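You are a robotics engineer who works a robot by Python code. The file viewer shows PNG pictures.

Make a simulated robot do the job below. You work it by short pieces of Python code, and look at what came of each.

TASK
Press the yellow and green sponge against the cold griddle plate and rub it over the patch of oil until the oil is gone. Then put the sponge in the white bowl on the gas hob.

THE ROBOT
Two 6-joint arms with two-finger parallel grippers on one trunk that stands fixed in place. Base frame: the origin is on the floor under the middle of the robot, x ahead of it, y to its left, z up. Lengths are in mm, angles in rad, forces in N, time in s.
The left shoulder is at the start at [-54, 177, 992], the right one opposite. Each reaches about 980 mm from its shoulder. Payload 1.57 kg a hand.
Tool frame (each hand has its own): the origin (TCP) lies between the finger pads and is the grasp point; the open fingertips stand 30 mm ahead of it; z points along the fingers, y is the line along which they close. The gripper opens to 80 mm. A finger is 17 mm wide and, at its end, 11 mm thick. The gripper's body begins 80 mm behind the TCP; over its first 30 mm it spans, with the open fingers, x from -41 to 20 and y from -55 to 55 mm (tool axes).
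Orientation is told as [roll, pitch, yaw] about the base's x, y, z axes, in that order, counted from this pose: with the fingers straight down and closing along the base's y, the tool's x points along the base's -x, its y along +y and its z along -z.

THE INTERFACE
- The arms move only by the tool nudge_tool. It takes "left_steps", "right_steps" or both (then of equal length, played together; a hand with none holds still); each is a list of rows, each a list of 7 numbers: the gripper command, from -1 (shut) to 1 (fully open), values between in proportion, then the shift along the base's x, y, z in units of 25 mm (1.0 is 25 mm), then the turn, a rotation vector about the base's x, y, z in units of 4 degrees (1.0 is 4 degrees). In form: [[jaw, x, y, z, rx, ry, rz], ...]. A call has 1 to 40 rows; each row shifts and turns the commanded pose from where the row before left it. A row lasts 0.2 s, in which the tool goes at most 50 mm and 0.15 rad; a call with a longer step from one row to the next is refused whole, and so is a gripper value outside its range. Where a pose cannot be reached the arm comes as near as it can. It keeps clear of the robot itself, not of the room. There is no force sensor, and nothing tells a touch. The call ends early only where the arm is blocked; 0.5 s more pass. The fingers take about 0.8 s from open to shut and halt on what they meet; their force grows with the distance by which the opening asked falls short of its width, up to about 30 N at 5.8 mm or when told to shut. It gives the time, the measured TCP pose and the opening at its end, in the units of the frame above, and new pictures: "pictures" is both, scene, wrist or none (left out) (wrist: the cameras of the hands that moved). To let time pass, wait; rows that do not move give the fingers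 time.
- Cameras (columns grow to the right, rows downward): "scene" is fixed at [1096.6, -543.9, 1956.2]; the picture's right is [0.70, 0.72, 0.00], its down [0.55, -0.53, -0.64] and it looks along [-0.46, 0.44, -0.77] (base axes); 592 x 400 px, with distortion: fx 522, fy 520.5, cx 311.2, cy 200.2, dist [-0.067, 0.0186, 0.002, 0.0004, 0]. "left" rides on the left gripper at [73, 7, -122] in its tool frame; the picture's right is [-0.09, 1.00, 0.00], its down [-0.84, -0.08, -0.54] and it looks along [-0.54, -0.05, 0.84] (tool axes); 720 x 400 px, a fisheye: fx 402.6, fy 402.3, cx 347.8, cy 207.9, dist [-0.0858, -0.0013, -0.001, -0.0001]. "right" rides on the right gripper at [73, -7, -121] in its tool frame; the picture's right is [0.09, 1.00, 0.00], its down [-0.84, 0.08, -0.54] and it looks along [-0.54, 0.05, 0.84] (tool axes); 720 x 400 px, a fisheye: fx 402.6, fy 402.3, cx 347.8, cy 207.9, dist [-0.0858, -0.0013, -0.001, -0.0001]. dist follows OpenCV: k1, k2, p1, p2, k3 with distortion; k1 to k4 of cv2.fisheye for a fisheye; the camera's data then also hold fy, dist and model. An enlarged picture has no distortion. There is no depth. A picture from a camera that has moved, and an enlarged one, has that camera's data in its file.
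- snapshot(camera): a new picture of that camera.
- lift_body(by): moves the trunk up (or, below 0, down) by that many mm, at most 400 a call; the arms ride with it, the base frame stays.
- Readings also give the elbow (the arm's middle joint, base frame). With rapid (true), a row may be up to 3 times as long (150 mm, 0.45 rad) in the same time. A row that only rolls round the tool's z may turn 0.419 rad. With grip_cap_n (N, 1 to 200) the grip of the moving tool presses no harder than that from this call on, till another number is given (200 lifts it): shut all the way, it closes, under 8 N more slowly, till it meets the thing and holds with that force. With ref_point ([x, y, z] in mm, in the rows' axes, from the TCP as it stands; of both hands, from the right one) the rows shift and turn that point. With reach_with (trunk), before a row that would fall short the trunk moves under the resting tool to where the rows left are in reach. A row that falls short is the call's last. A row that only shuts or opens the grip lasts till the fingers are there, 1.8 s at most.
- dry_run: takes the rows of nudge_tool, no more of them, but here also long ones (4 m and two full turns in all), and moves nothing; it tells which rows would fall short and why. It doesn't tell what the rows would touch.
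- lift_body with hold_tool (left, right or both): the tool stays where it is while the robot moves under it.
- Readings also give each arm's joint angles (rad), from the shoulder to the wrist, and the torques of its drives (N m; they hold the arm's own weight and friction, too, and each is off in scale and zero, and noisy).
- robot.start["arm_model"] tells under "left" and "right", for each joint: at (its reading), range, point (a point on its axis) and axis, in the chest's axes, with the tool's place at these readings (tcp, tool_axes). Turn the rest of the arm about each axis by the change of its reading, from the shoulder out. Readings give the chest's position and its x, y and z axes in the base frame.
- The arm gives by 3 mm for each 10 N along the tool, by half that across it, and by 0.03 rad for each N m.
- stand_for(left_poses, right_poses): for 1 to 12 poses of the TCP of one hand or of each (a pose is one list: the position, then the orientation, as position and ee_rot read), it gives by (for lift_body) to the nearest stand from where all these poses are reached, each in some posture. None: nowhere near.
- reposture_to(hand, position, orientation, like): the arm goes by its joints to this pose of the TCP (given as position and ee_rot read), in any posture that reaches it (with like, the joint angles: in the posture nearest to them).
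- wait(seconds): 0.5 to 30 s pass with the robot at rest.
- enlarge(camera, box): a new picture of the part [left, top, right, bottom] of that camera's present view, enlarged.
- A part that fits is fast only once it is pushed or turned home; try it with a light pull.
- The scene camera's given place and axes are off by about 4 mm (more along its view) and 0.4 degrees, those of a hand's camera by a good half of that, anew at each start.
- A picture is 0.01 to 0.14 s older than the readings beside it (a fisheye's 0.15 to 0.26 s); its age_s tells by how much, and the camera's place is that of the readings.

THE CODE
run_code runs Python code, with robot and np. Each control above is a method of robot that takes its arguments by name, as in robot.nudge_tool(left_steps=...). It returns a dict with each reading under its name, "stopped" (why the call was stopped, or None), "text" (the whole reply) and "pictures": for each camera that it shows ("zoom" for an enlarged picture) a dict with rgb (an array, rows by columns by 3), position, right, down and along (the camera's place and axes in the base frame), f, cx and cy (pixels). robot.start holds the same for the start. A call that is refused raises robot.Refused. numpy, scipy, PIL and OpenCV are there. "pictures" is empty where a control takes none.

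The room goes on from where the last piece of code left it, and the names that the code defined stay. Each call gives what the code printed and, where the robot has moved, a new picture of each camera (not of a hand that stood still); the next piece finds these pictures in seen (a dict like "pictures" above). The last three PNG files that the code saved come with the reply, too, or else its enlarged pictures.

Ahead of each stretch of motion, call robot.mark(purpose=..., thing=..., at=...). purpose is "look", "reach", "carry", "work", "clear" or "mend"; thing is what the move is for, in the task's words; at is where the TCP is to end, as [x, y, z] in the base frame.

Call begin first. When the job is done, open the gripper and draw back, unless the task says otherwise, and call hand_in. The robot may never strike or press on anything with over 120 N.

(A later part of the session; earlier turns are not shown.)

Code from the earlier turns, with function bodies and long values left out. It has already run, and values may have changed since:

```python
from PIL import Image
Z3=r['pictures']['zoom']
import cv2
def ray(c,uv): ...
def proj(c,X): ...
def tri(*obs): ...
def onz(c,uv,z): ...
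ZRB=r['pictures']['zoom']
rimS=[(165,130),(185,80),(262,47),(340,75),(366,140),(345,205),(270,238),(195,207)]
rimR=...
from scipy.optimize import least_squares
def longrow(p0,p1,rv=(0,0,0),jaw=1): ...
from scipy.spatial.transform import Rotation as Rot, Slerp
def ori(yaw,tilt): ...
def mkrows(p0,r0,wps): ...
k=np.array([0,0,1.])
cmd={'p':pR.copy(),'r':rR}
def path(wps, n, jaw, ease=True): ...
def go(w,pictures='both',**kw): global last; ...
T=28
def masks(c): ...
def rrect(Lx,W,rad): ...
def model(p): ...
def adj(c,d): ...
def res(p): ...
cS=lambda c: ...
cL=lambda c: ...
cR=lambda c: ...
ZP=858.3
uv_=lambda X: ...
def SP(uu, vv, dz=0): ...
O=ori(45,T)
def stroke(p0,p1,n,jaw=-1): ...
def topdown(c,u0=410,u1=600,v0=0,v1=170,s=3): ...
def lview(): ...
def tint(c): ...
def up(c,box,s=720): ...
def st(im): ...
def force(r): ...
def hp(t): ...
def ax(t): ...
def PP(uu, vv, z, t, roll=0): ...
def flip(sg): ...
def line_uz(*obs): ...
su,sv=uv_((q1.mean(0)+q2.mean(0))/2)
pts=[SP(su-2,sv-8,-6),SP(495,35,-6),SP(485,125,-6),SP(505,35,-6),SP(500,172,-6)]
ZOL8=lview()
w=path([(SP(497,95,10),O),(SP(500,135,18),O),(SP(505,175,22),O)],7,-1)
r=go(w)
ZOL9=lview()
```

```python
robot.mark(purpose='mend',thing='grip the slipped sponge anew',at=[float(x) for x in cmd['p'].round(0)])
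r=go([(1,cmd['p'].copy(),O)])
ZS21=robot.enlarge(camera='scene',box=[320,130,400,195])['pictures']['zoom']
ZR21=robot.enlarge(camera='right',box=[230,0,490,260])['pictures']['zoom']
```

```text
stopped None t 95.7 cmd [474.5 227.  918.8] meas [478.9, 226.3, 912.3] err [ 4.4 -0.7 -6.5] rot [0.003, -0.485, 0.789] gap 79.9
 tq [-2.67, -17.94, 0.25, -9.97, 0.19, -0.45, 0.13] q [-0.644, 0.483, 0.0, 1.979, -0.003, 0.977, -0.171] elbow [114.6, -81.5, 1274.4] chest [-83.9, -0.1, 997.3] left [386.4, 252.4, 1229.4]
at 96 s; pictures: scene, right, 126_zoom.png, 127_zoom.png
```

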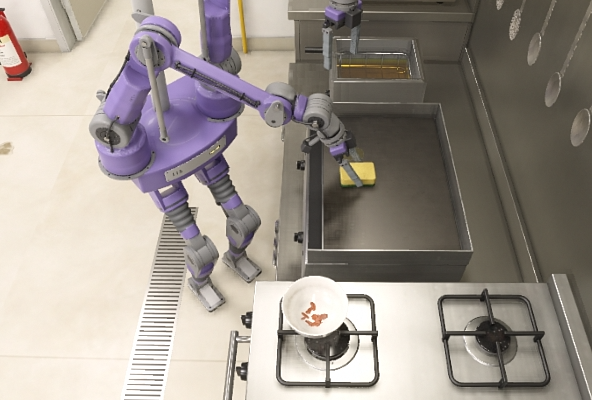

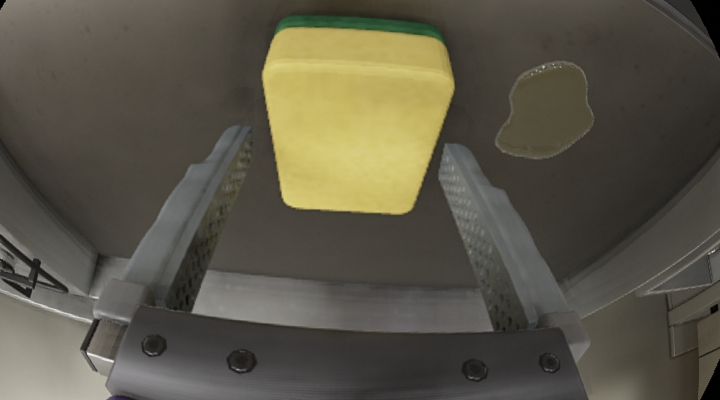

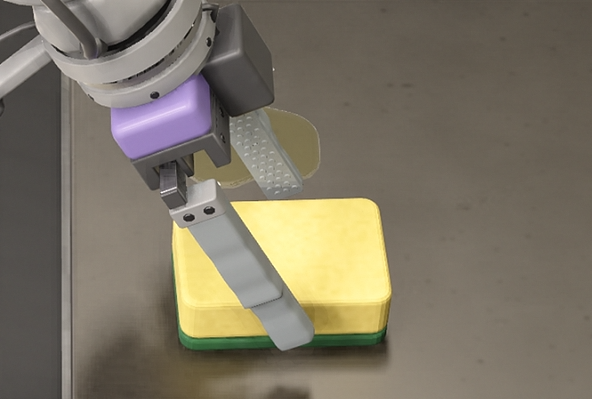

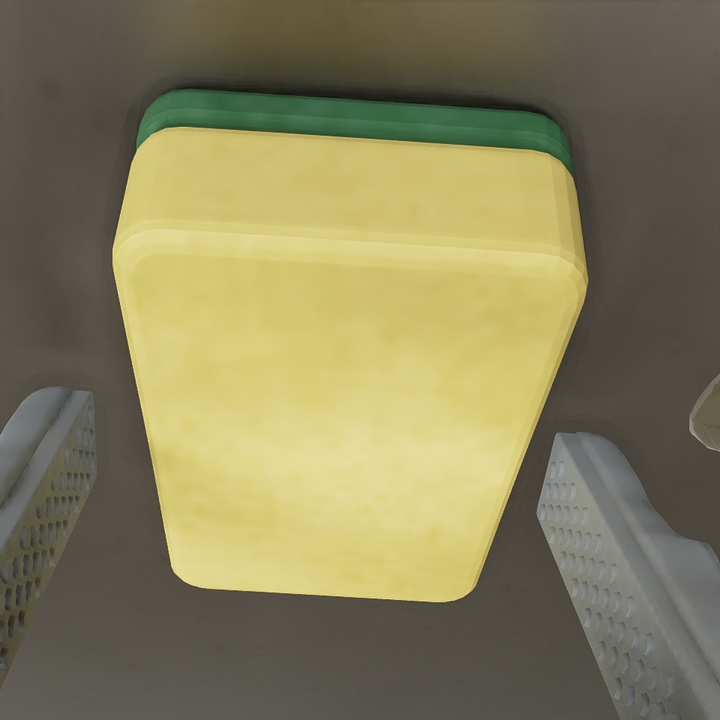

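```python
cmd['p']=np.array(last['right_position']);cmd['r']=O
c=cR(last['pictures']['right'])
q1=np.array([onz(c,p,ZP+32) for p in [(262,60),(457,72),(414,215),(282,209)]]);print([uv_(x) for x in q1],uv_(q1.mean(0)))
q2=np.array([onz(cS(ZS21),p,ZP+32) for p in [(171,201),(378,197),(393,300),(181,306)]]);print([uv_(x) for x in q2],uv_(q2.mean(0)))
su,sv=uv_((q1.mean(0)+q2.mean(0))/2);print(su,sv)
assert abs(su-508)<10 and abs(sv-177)<6
J=0.12
robot.mark(purpose='reach',thing='yellow and green sponge',at=[float(x) for x in SP(su,sv,4).round(0)])
w=stroke(cmd['p'],SP(su,sv,4),3,1)+[(J,SP(su,sv,4),O)]
r=go(w,pictures=None)
robot.mark(purpose='work',thing='rub the sponge over the patch of oil',at=[float(x) for x in SP(500,172,-4).round(0)])
w=[(J,SP(su,sv-3,-1),O),(J,SP(su-1,sv-10,-4),O)]
pts=[SP(su-1,sv-10,-4),SP(495,45,-4),SP(490,115,-4),SP(500,45,-4),SP(500,172,-4)]
for p0,p1 in zip(pts[:-1],pts[1:]): w+=stroke(p0,p1,10 if np.linalg.norm(p1-p0)>110 else 7,J)
r=go(w);force(r)
ZOL10=lview();print(tint(ZOL10))
ZS22=robot.enlarge(camera='scene',box=[320,130,400,195])['pictures']['zoom']
```

```text
[(457.8, 207.9), (454.9, 146.3), (550.6, 139.1), (554.6, 205.7)] (504.5, 174.7)
[(457.6, 144.3), (553.4, 140.7), (556.1, 204.5), (460.6, 209.3)] (506.9, 174.7)
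505.7 174.7
stopped None t 97.6 cmd [474.8 227.7 900.8] meas [474.0, 228.5, 899.9] err [-0.8  0.8 -0.9] rot [0.012, -0.487, 0.786] gap 43.9
 tq [-2.6, -17.44, 0.12, -9.2, 0.17, -0.26, 0.11] q [-0.646, 0.49, 0.0, 2.014, 0.005, 0.977, -0.169] elbow [115.4, -77.9, 1273.1] chest [-84.0, -0.1, 997.3] left [386.2, 252.3, 1229.3]
stopped None t 105.0 cmd [468.9 225.6 892.8] meas [466.2, 228.2, 894.2] err [-2.7  2.6  1.4] rot [0.015, -0.487, 0.786] gap 45.4
 tq [-0.89, -16.54, 0.2, -8.78, -0.33, -0.05, 0.06] q [-0.653, 0.489, 0.0, 2.044, 0.003, 0.977, -0.164] elbow [117.1, -79.2, 1273.7] chest [-84.3, -0.2, 997.2] left [384.9, 252.6, 1229.3]
Fz~6 Fr~-1 tip clearance 5.4
([0.729, 0.727, 0.728, 0.729, 0.726, 0.91], 2823)
at 105 s; pictures: scene, right, 131_zoom.png, 132_zoom.png
```

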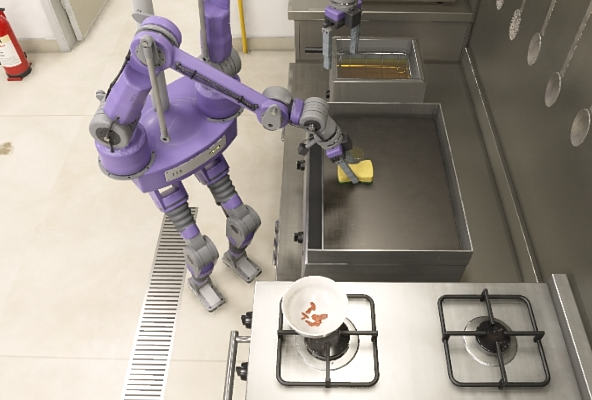

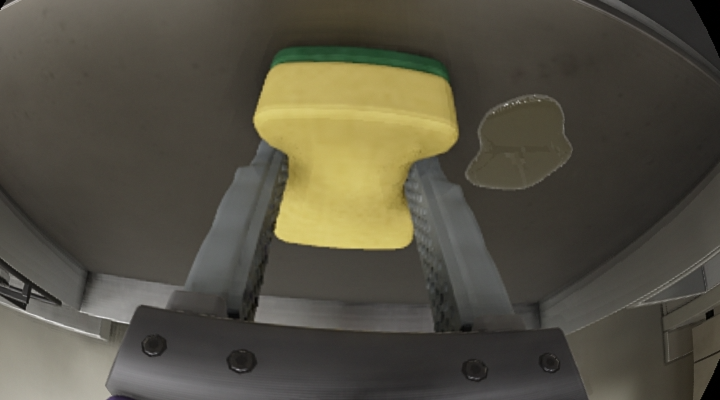

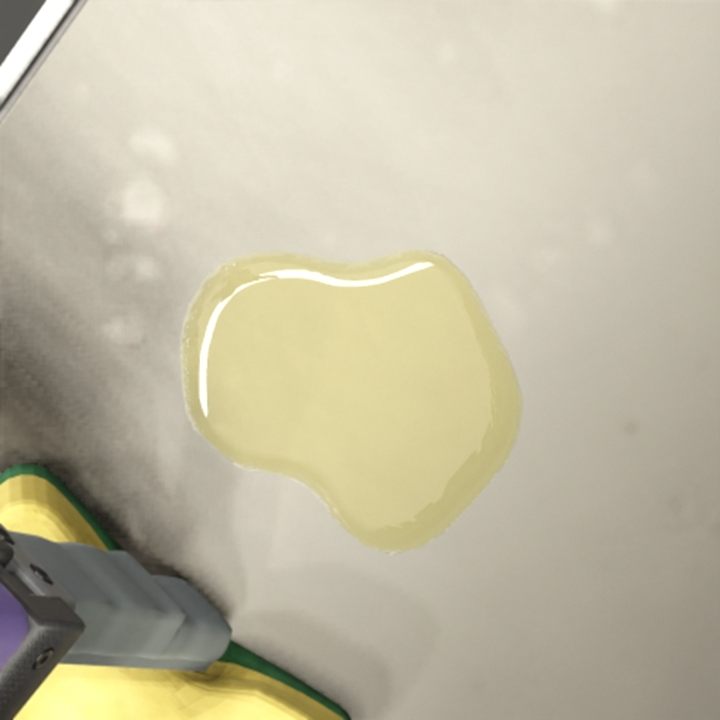

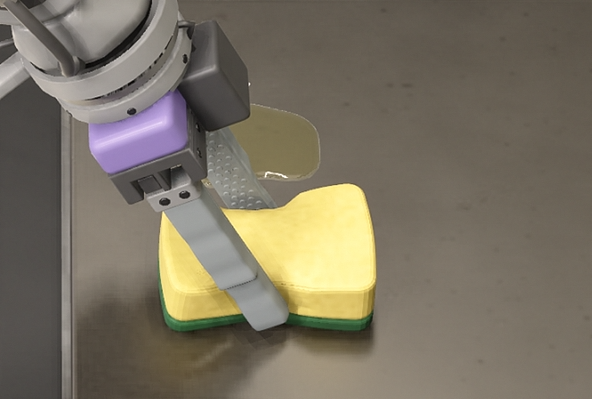

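```python
tiles=[robot.enlarge(camera='left',box=b)['pictures']['zoom'] for b in ([330,0,450,120],[400,0,520,120],[360,80,480,200])]
def hp2(t):
    t=t.astype(np.float32);return np.clip(128+7*(cv2.GaussianBlur(t,(0,0),1.2)-cv2.GaussianBlur(t,(0,0),16)),0,255).astype(np.uint8)
Image.fromarray(np.hstack([cv2.resize(hp2(t['rgb']),(640,640)) for t in tiles])).save('/workdir/runs/start0/tiles.png')
Sp=robot.enlarge(camera='scene',box=[315,110,465,255])['pictures']['zoom']
Image.fromarray(np.hstack([Sp['rgb'],hp2(Sp['rgb'])])).save('/workdir/runs/start0/plate.png')
def resb(p):
    out=[]
    for c,pts in ((cS(Z3),rimS),(cR(ZRB),rimR)):
        for uv in pts:
            o,d=ray(c,uv);X=o+d*(p[2]-o[2])/d[2];out.append(np.hypot(X[0]-p[0],X[1]-p[1])-p[3])
    return out
fb=least_squares(resb,[720,-170,970,70]);print(fb.x.round(1),np.round(fb.fun,1))
print('scrap',tri((cS(Z3),(304,170)),(cR(ZRB),(428,384))),tri((cS(Z3),(253,127)),(cR(ZRB),(428,298))),tri((cS(Z3),(224,159)),(cR(ZRB),(331,285))),tri((cS(Z3),(236,184)),(cR(ZRB),(309,327))))
LB=robot.enlarge(camera='left',box=[60,240,170,340])['pictures']['zoom']
Image.fromarray(LB['rgb']).save('/workdir/runs/start0/lb.png')
```

```text
[ 727.4 -171.6  971.6   71. ] [ 0.1  2.6  1.4  0.7 -2.6  1.6  3.1  0.2 -1.4 -1.9 -0.9 -0.4 -0.4 -0.2
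 -0.  -0.7  0.2 -0.7 -0.2 -0.3]
scrap (array([ 745.1, -150.2,  919.3]), [0.9, 0.9]) (array([ 697.8, -153.1,  925.8]), [2.7, 2.7]) (array([ 699.4, -186.9,  921.7]), [0.2, 0.2]) (array([ 719.6, -194.8,  922.1]), [0.1, 0.1])
at 105 s; pictures: tiles.png, plate.png, lb.png
```

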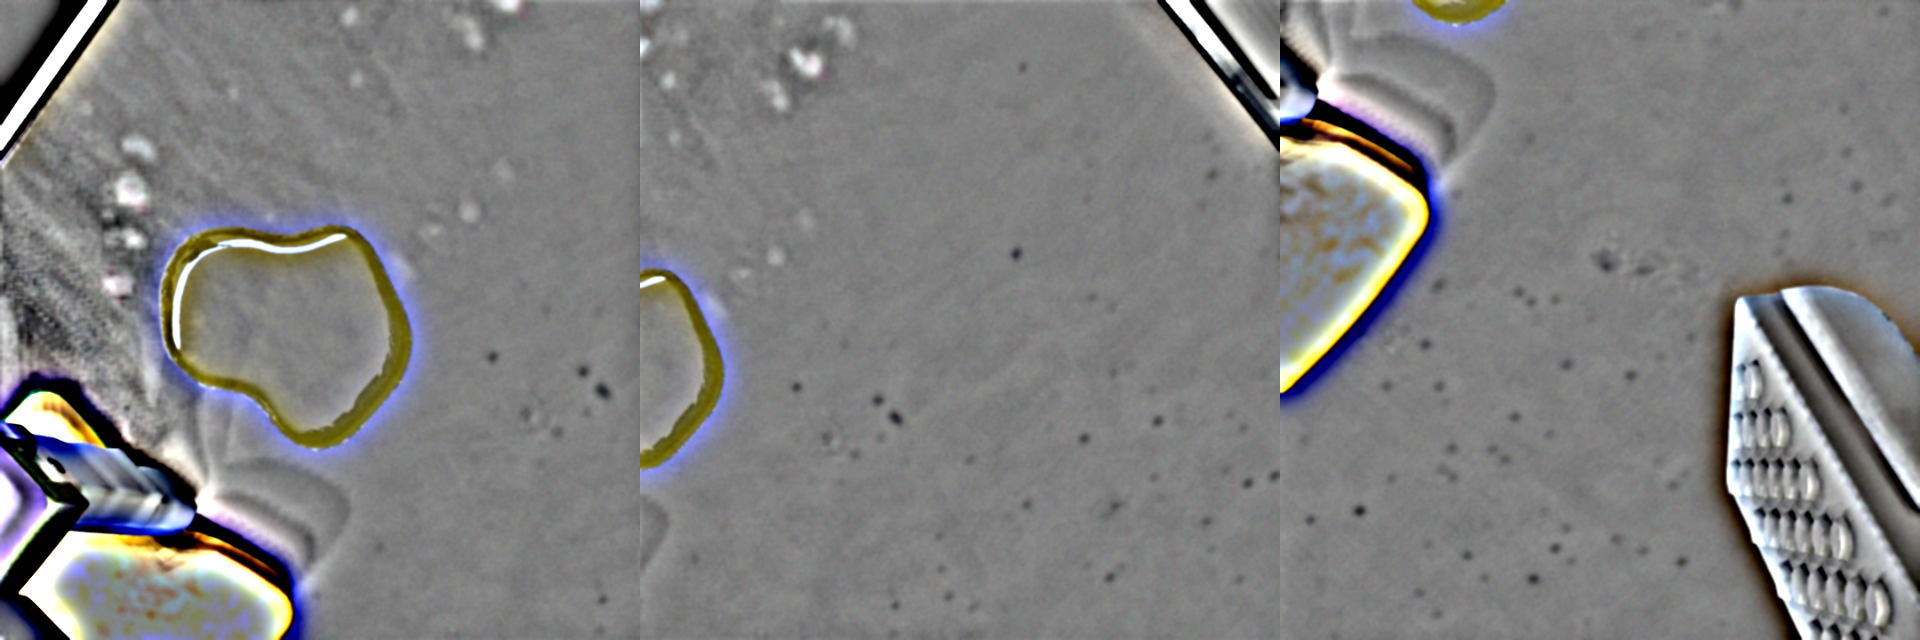

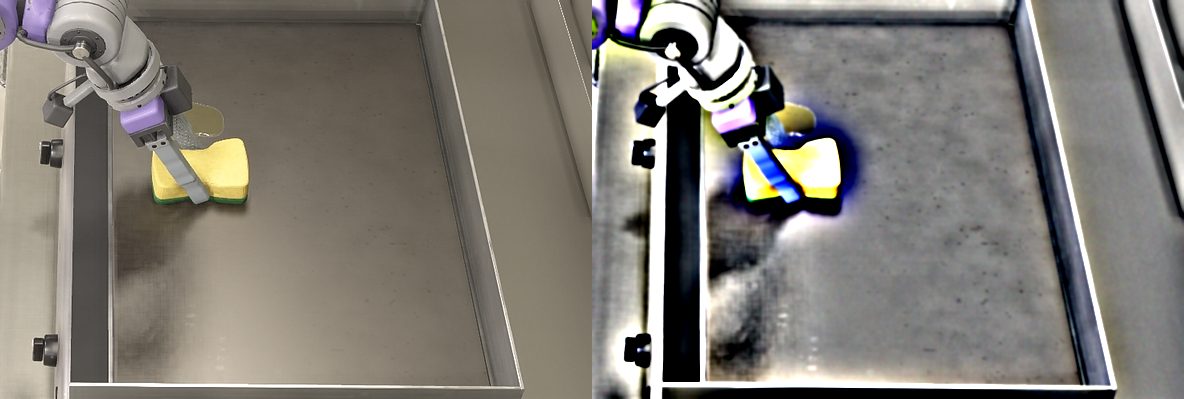

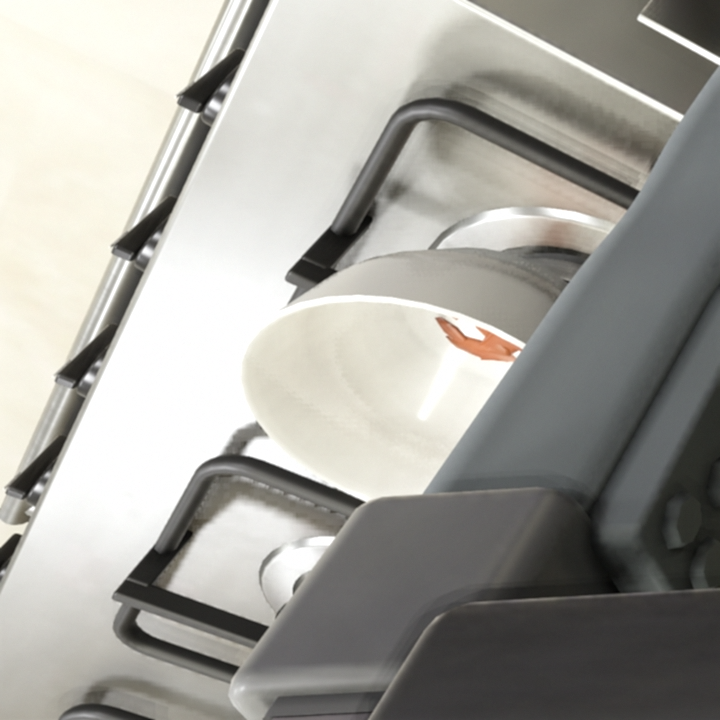

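```python
B=np.array([727,-171.6,0])
Ob=ori(3,T)
hov=np.array([B[0]-8,B[1],1022])
w=path([([474,218,918],ori(45,T)),([535,135,975],ori(36,T)),([625,5,1025],ori(21,T)),([700,-125,1034],ori(7,T)),(hov,Ob)],18,J)
d=robot.dry_run(right_steps=mkrows(cmd['p'],cmd['r'],w+[(J,hov-48*k,Ob)]))['text'];print(d)
print(np.array([x[1] for x in w]).round(0).tolist())
assert 'every row' in d
robot.mark(purpose='carry',thing='yellow and green sponge to the white bowl',at=[float(x) for x in (hov-47*k).round(0)])
r=go(w);P23=r['pictures']
ZS23=robot.enlarge(camera='scene',box=[250,230,380,370])['pictures']['zoom']
ZR23=robot.enlarge(camera='right',box=[170,0,530,300])['pictures']['zoom']
```

```text
every row is in reach
[[471.0, 222.0, 905.0], [475.0, 216.0, 922.0], [484.0, 205.0, 938.0], [497.0, 186.0, 953.0], [515.0, 162.0, 965.0], [536.0, 134.0, 975.0], [557.0, 105.0, 987.0], [577.0, 76.0, 999.0], [597.0, 47.0, 1011.0], [616.0, 18.0, 1021.0], [636.0, -12.0, 1029.0], [655.0, -42.0, 1035.0], [672.0, -71.0, 1038.0], [687.0, -98.0, 1037.0], [699.0, -122.0, 1034.0], [708.0, -143.0, 1030.0], [714.0, -160.0, 1025.0], [719.0, -172.0, 1022.0]]
stopped None t 109.0 cmd [ 719.  -171.6 1022. ] meas [716.3, -171.7, 1021.5] err [-2.7 -0.1 -0.5] rot [0.007, -0.491, 0.051] gap 46.0
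 tq [-1.44, -22.29, 0.08, -11.33, 0.14, -0.44, 0.1] q [0.003, 0.682, 0.0, 1.414, 0.044, 0.941, -0.077] elbow [197.5, -176.8, 1226.3] chest [-83.9, -0.2, 997.3] left [385.4, 252.5, 1229.2]
at 109 s; pictures: scene, right, 141_zoom.png, 142_zoom.png
```

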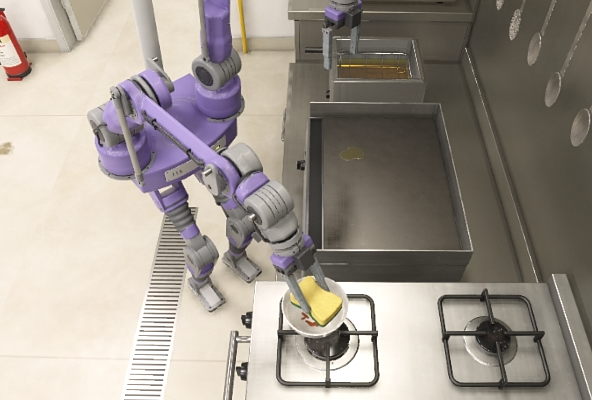

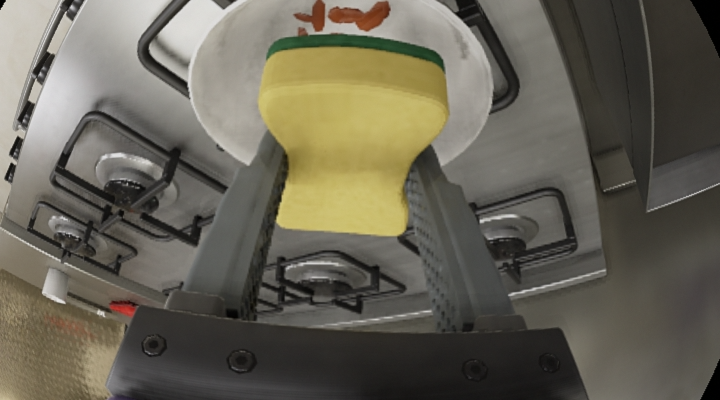

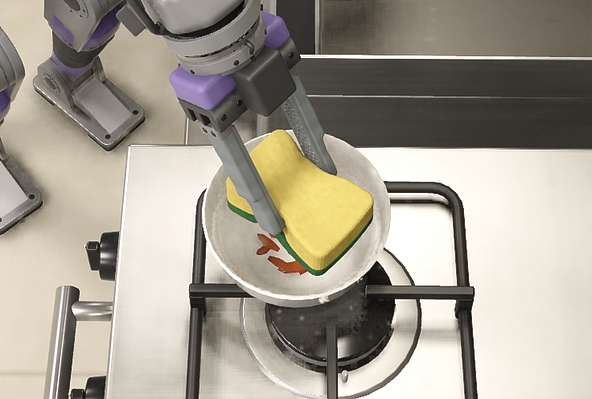

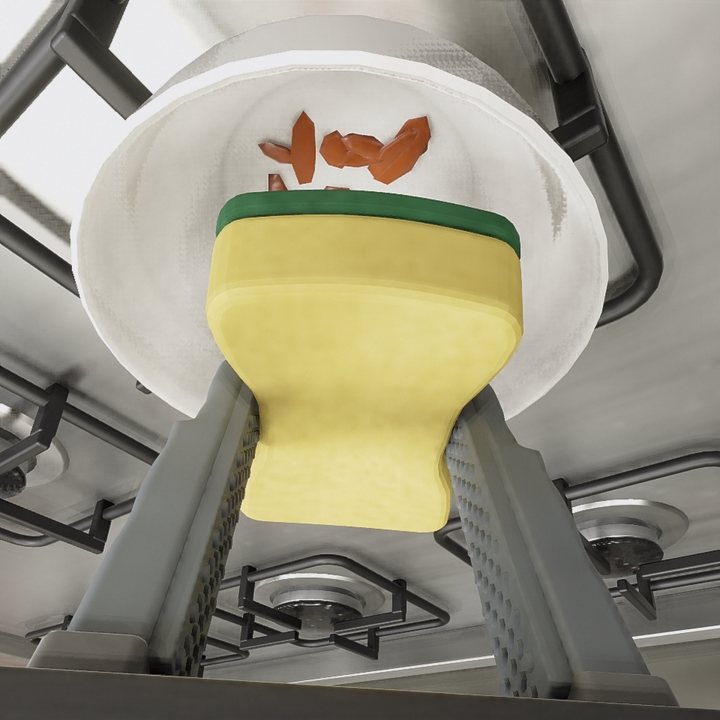

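```python
rimN=[(71,240),(95,175),(140,112),(218,60),(318,50),(420,65),(500,105),(575,170),(608,260),(595,335),(550,388),(130,372),(85,305)]
def resb(p):
    out=[]
    for c,pts,wt in ((cS(Z3),rimS,0.4),(cR(ZRB),rimR,0.7),(cR(ZR23),rimN,1)):
        for uv in pts:
            o,d=ray(c,uv);X=o+d*(p[2]-o[2])/d[2];out.append(wt*(np.hypot(X[0]-p[0],X[1]-p[1])-p[3]))
    return out
fb=least_squares(resb,[720,-170,970,70]);print(fb.x.round(1),np.round(fb.fun,1))
print('scrap',tri((cS(Z3),(253,127)),(cR(ZRB),(428,298)),(cR(ZR23),(428,118))),tri((cS(Z3),(224,159)),(cR(ZRB),(331,285)),(cR(ZR23),(304,110))))
cn=[tri((cS(ZS23),a_),(cR(ZR23),b_)) for a_,b_ in [((318,262),(241,519)),((375,197),(447,535)),((278,128),(527,315)),((226,180),(205,290))]];print(cn,np.mean([x[0] for x in cn],0))
ZOL11=lview();print(tint(ZOL11))
r=robot.enlarge(camera='scene',box=[320,130,385,180])
```

```text
[ 728.4 -173.3  969.2   70.9] [ 0.   1.8  1.9  1.5 -0.7  0.1  0.1 -0.9 -1.6 -2.3 -1.5 -0.8 -0.2  0.6
  1.4  1.2  1.8  0.8  0.6 -0.2  0.8 -0.3  1.   2.4  1.1  0.4 -0.9 -0.8
 -1.1 -0.8 -2.5 -0.7 -0.1]
scrap (array([ 696.5, -154. ,  923.4]), [0.9, 4.8, 3.9]) (array([ 698.9, -188. ,  921.2]), [1.0, 1.4, 2.4])
[(array([ 777.9, -199.7, 1006.6]), [1.7, 1.7]), (array([ 771. , -135. , 1008.9]), [1.7, 1.7]), (array([ 679.3, -143.9, 1005.3]), [1.3, 1.3]), (array([ 684.4, -203.3, 1005. ]), [0.4, 0.4])] [ 728.15  -170.475 1006.45 ]
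([0.722, 0.722, 0.723, 0.724, 0.721, 0.909], 2828)
at 109 s; pictures: 144_zoom.png, 145_zoom.png
```

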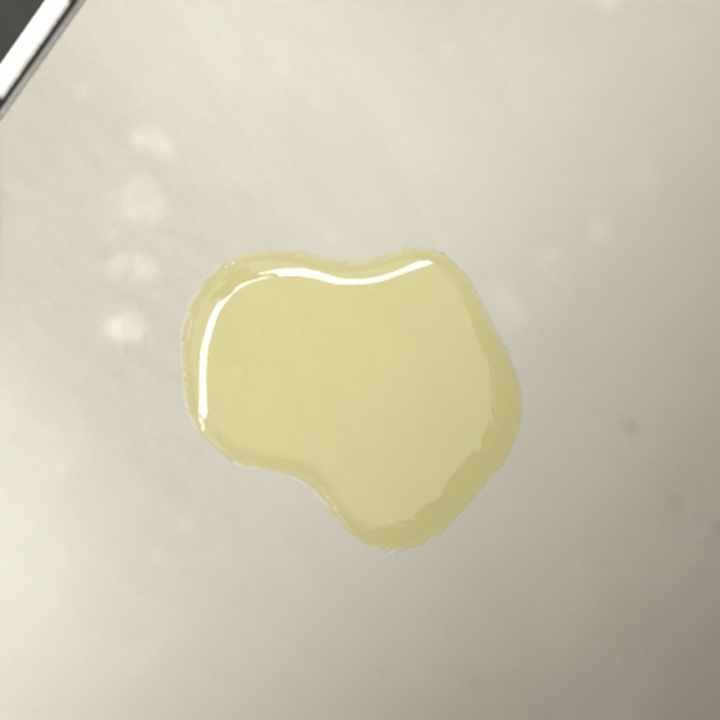

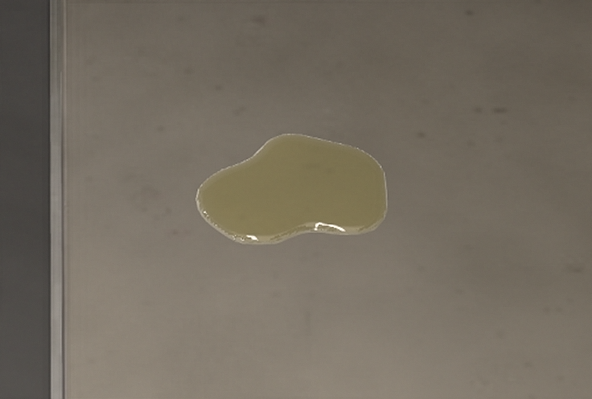

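```python
dn=np.array([718.5,-173.8,973.])
robot.mark(purpose='carry',thing='yellow and green sponge into the white bowl',at=[float(x) for x in dn.round(0)])
w=path([(dn,Ob)],6,J)
r=go(w,pictures=None)
up_=np.array([672,-176,1075.])
robot.mark(purpose='clear',thing='yellow and green sponge',at=[float(x) for x in up_])
w=[(0.8,dn,Ob)]+path([(dn+np.array([-14,-0.5,38]),Ob),(up_,Ob)],8,[0.8]*4+[1]*4)
print(robot.dry_run(right_steps=mkrows(cmd['p'],cmd['r'],w))['text'])
r=go(w);P24=r['pictures']
ZS24=robot.enlarge(camera='scene',box=[260,260,390,390])['pictures']['zoom']
ZR24=robot.enlarge(camera='right',box=[220,0,480,230])['pictures']['zoom']
LB2=robot.enlarge(camera='left',box=[60,240,170,340])['pictures']['zoom']
```

```text
stopped None t 110.6 cmd [ 718.5 -173.8  973. ] meas [715.6, -171.3, 973.5] err [-2.9  2.5  0.5] rot [0.006, -0.49, 0.053] gap 46.0
 tq [-1.35, -21.68, 0.07, -11.02, 0.02, -0.18, 0.14] q [0.003, 0.688, 0.0, 1.564, 0.044, 0.941, -0.075] elbow [199.3, -178.1, 1223.7] chest [-84.1, -0.0, 997.3] left [385.2, 252.8, 1229.1]
every row is in reach
stopped None t 113.3 cmd [ 672. -176. 1075.] meas [669.7, -173.8, 1075.2] err [-2.3  2.2  0.2] rot [0.008, -0.491, 0.054] gap 80.2
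 tq [-0.71, -20.33, 0.05, -11.21, 0.21, -0.47, 0.06] q [0.009, 0.499, 0.0, 1.379, 0.047, 0.941, -0.082] elbow [150.9, -179.8, 1264.8] chest [-84.0, -0.1, 997.2] left [385.3, 252.7, 1229.1]
at 113 s; pictures: scene, right, 149_zoom.png, 150_zoom.png, 151_zoom.png
```

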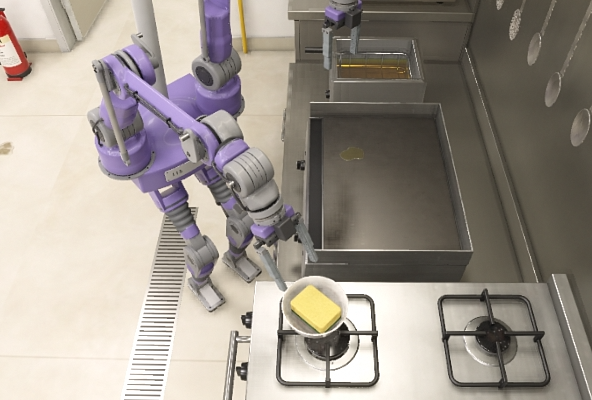

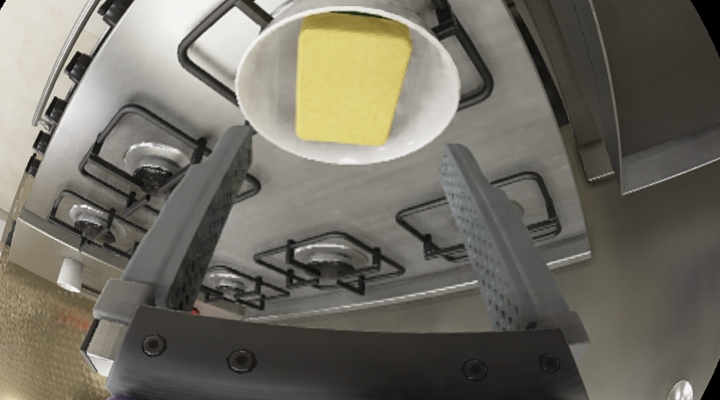

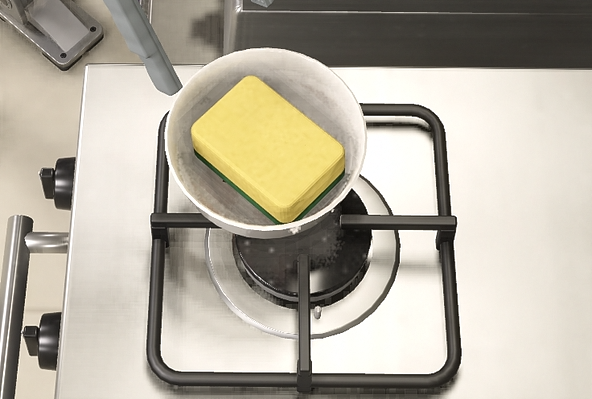

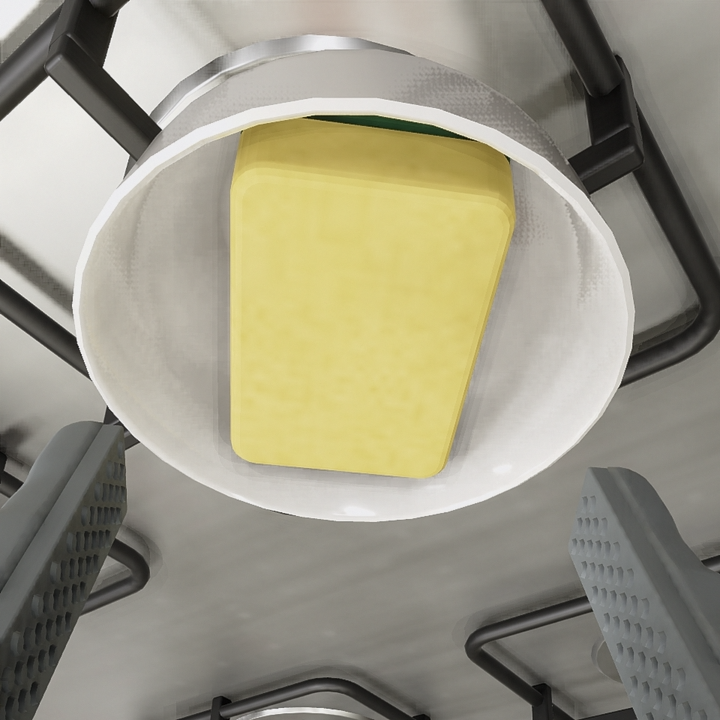

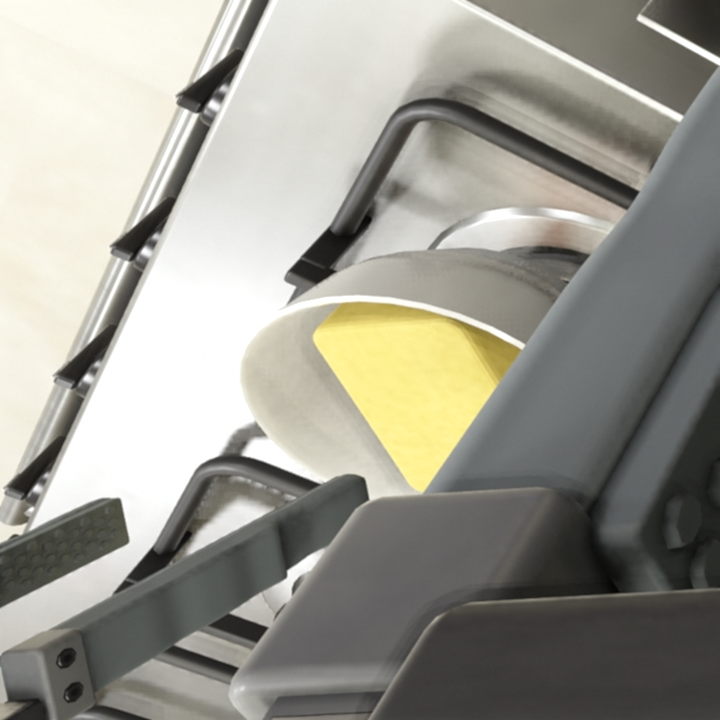

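Request:
hand_in()

```text
Handed in.
```

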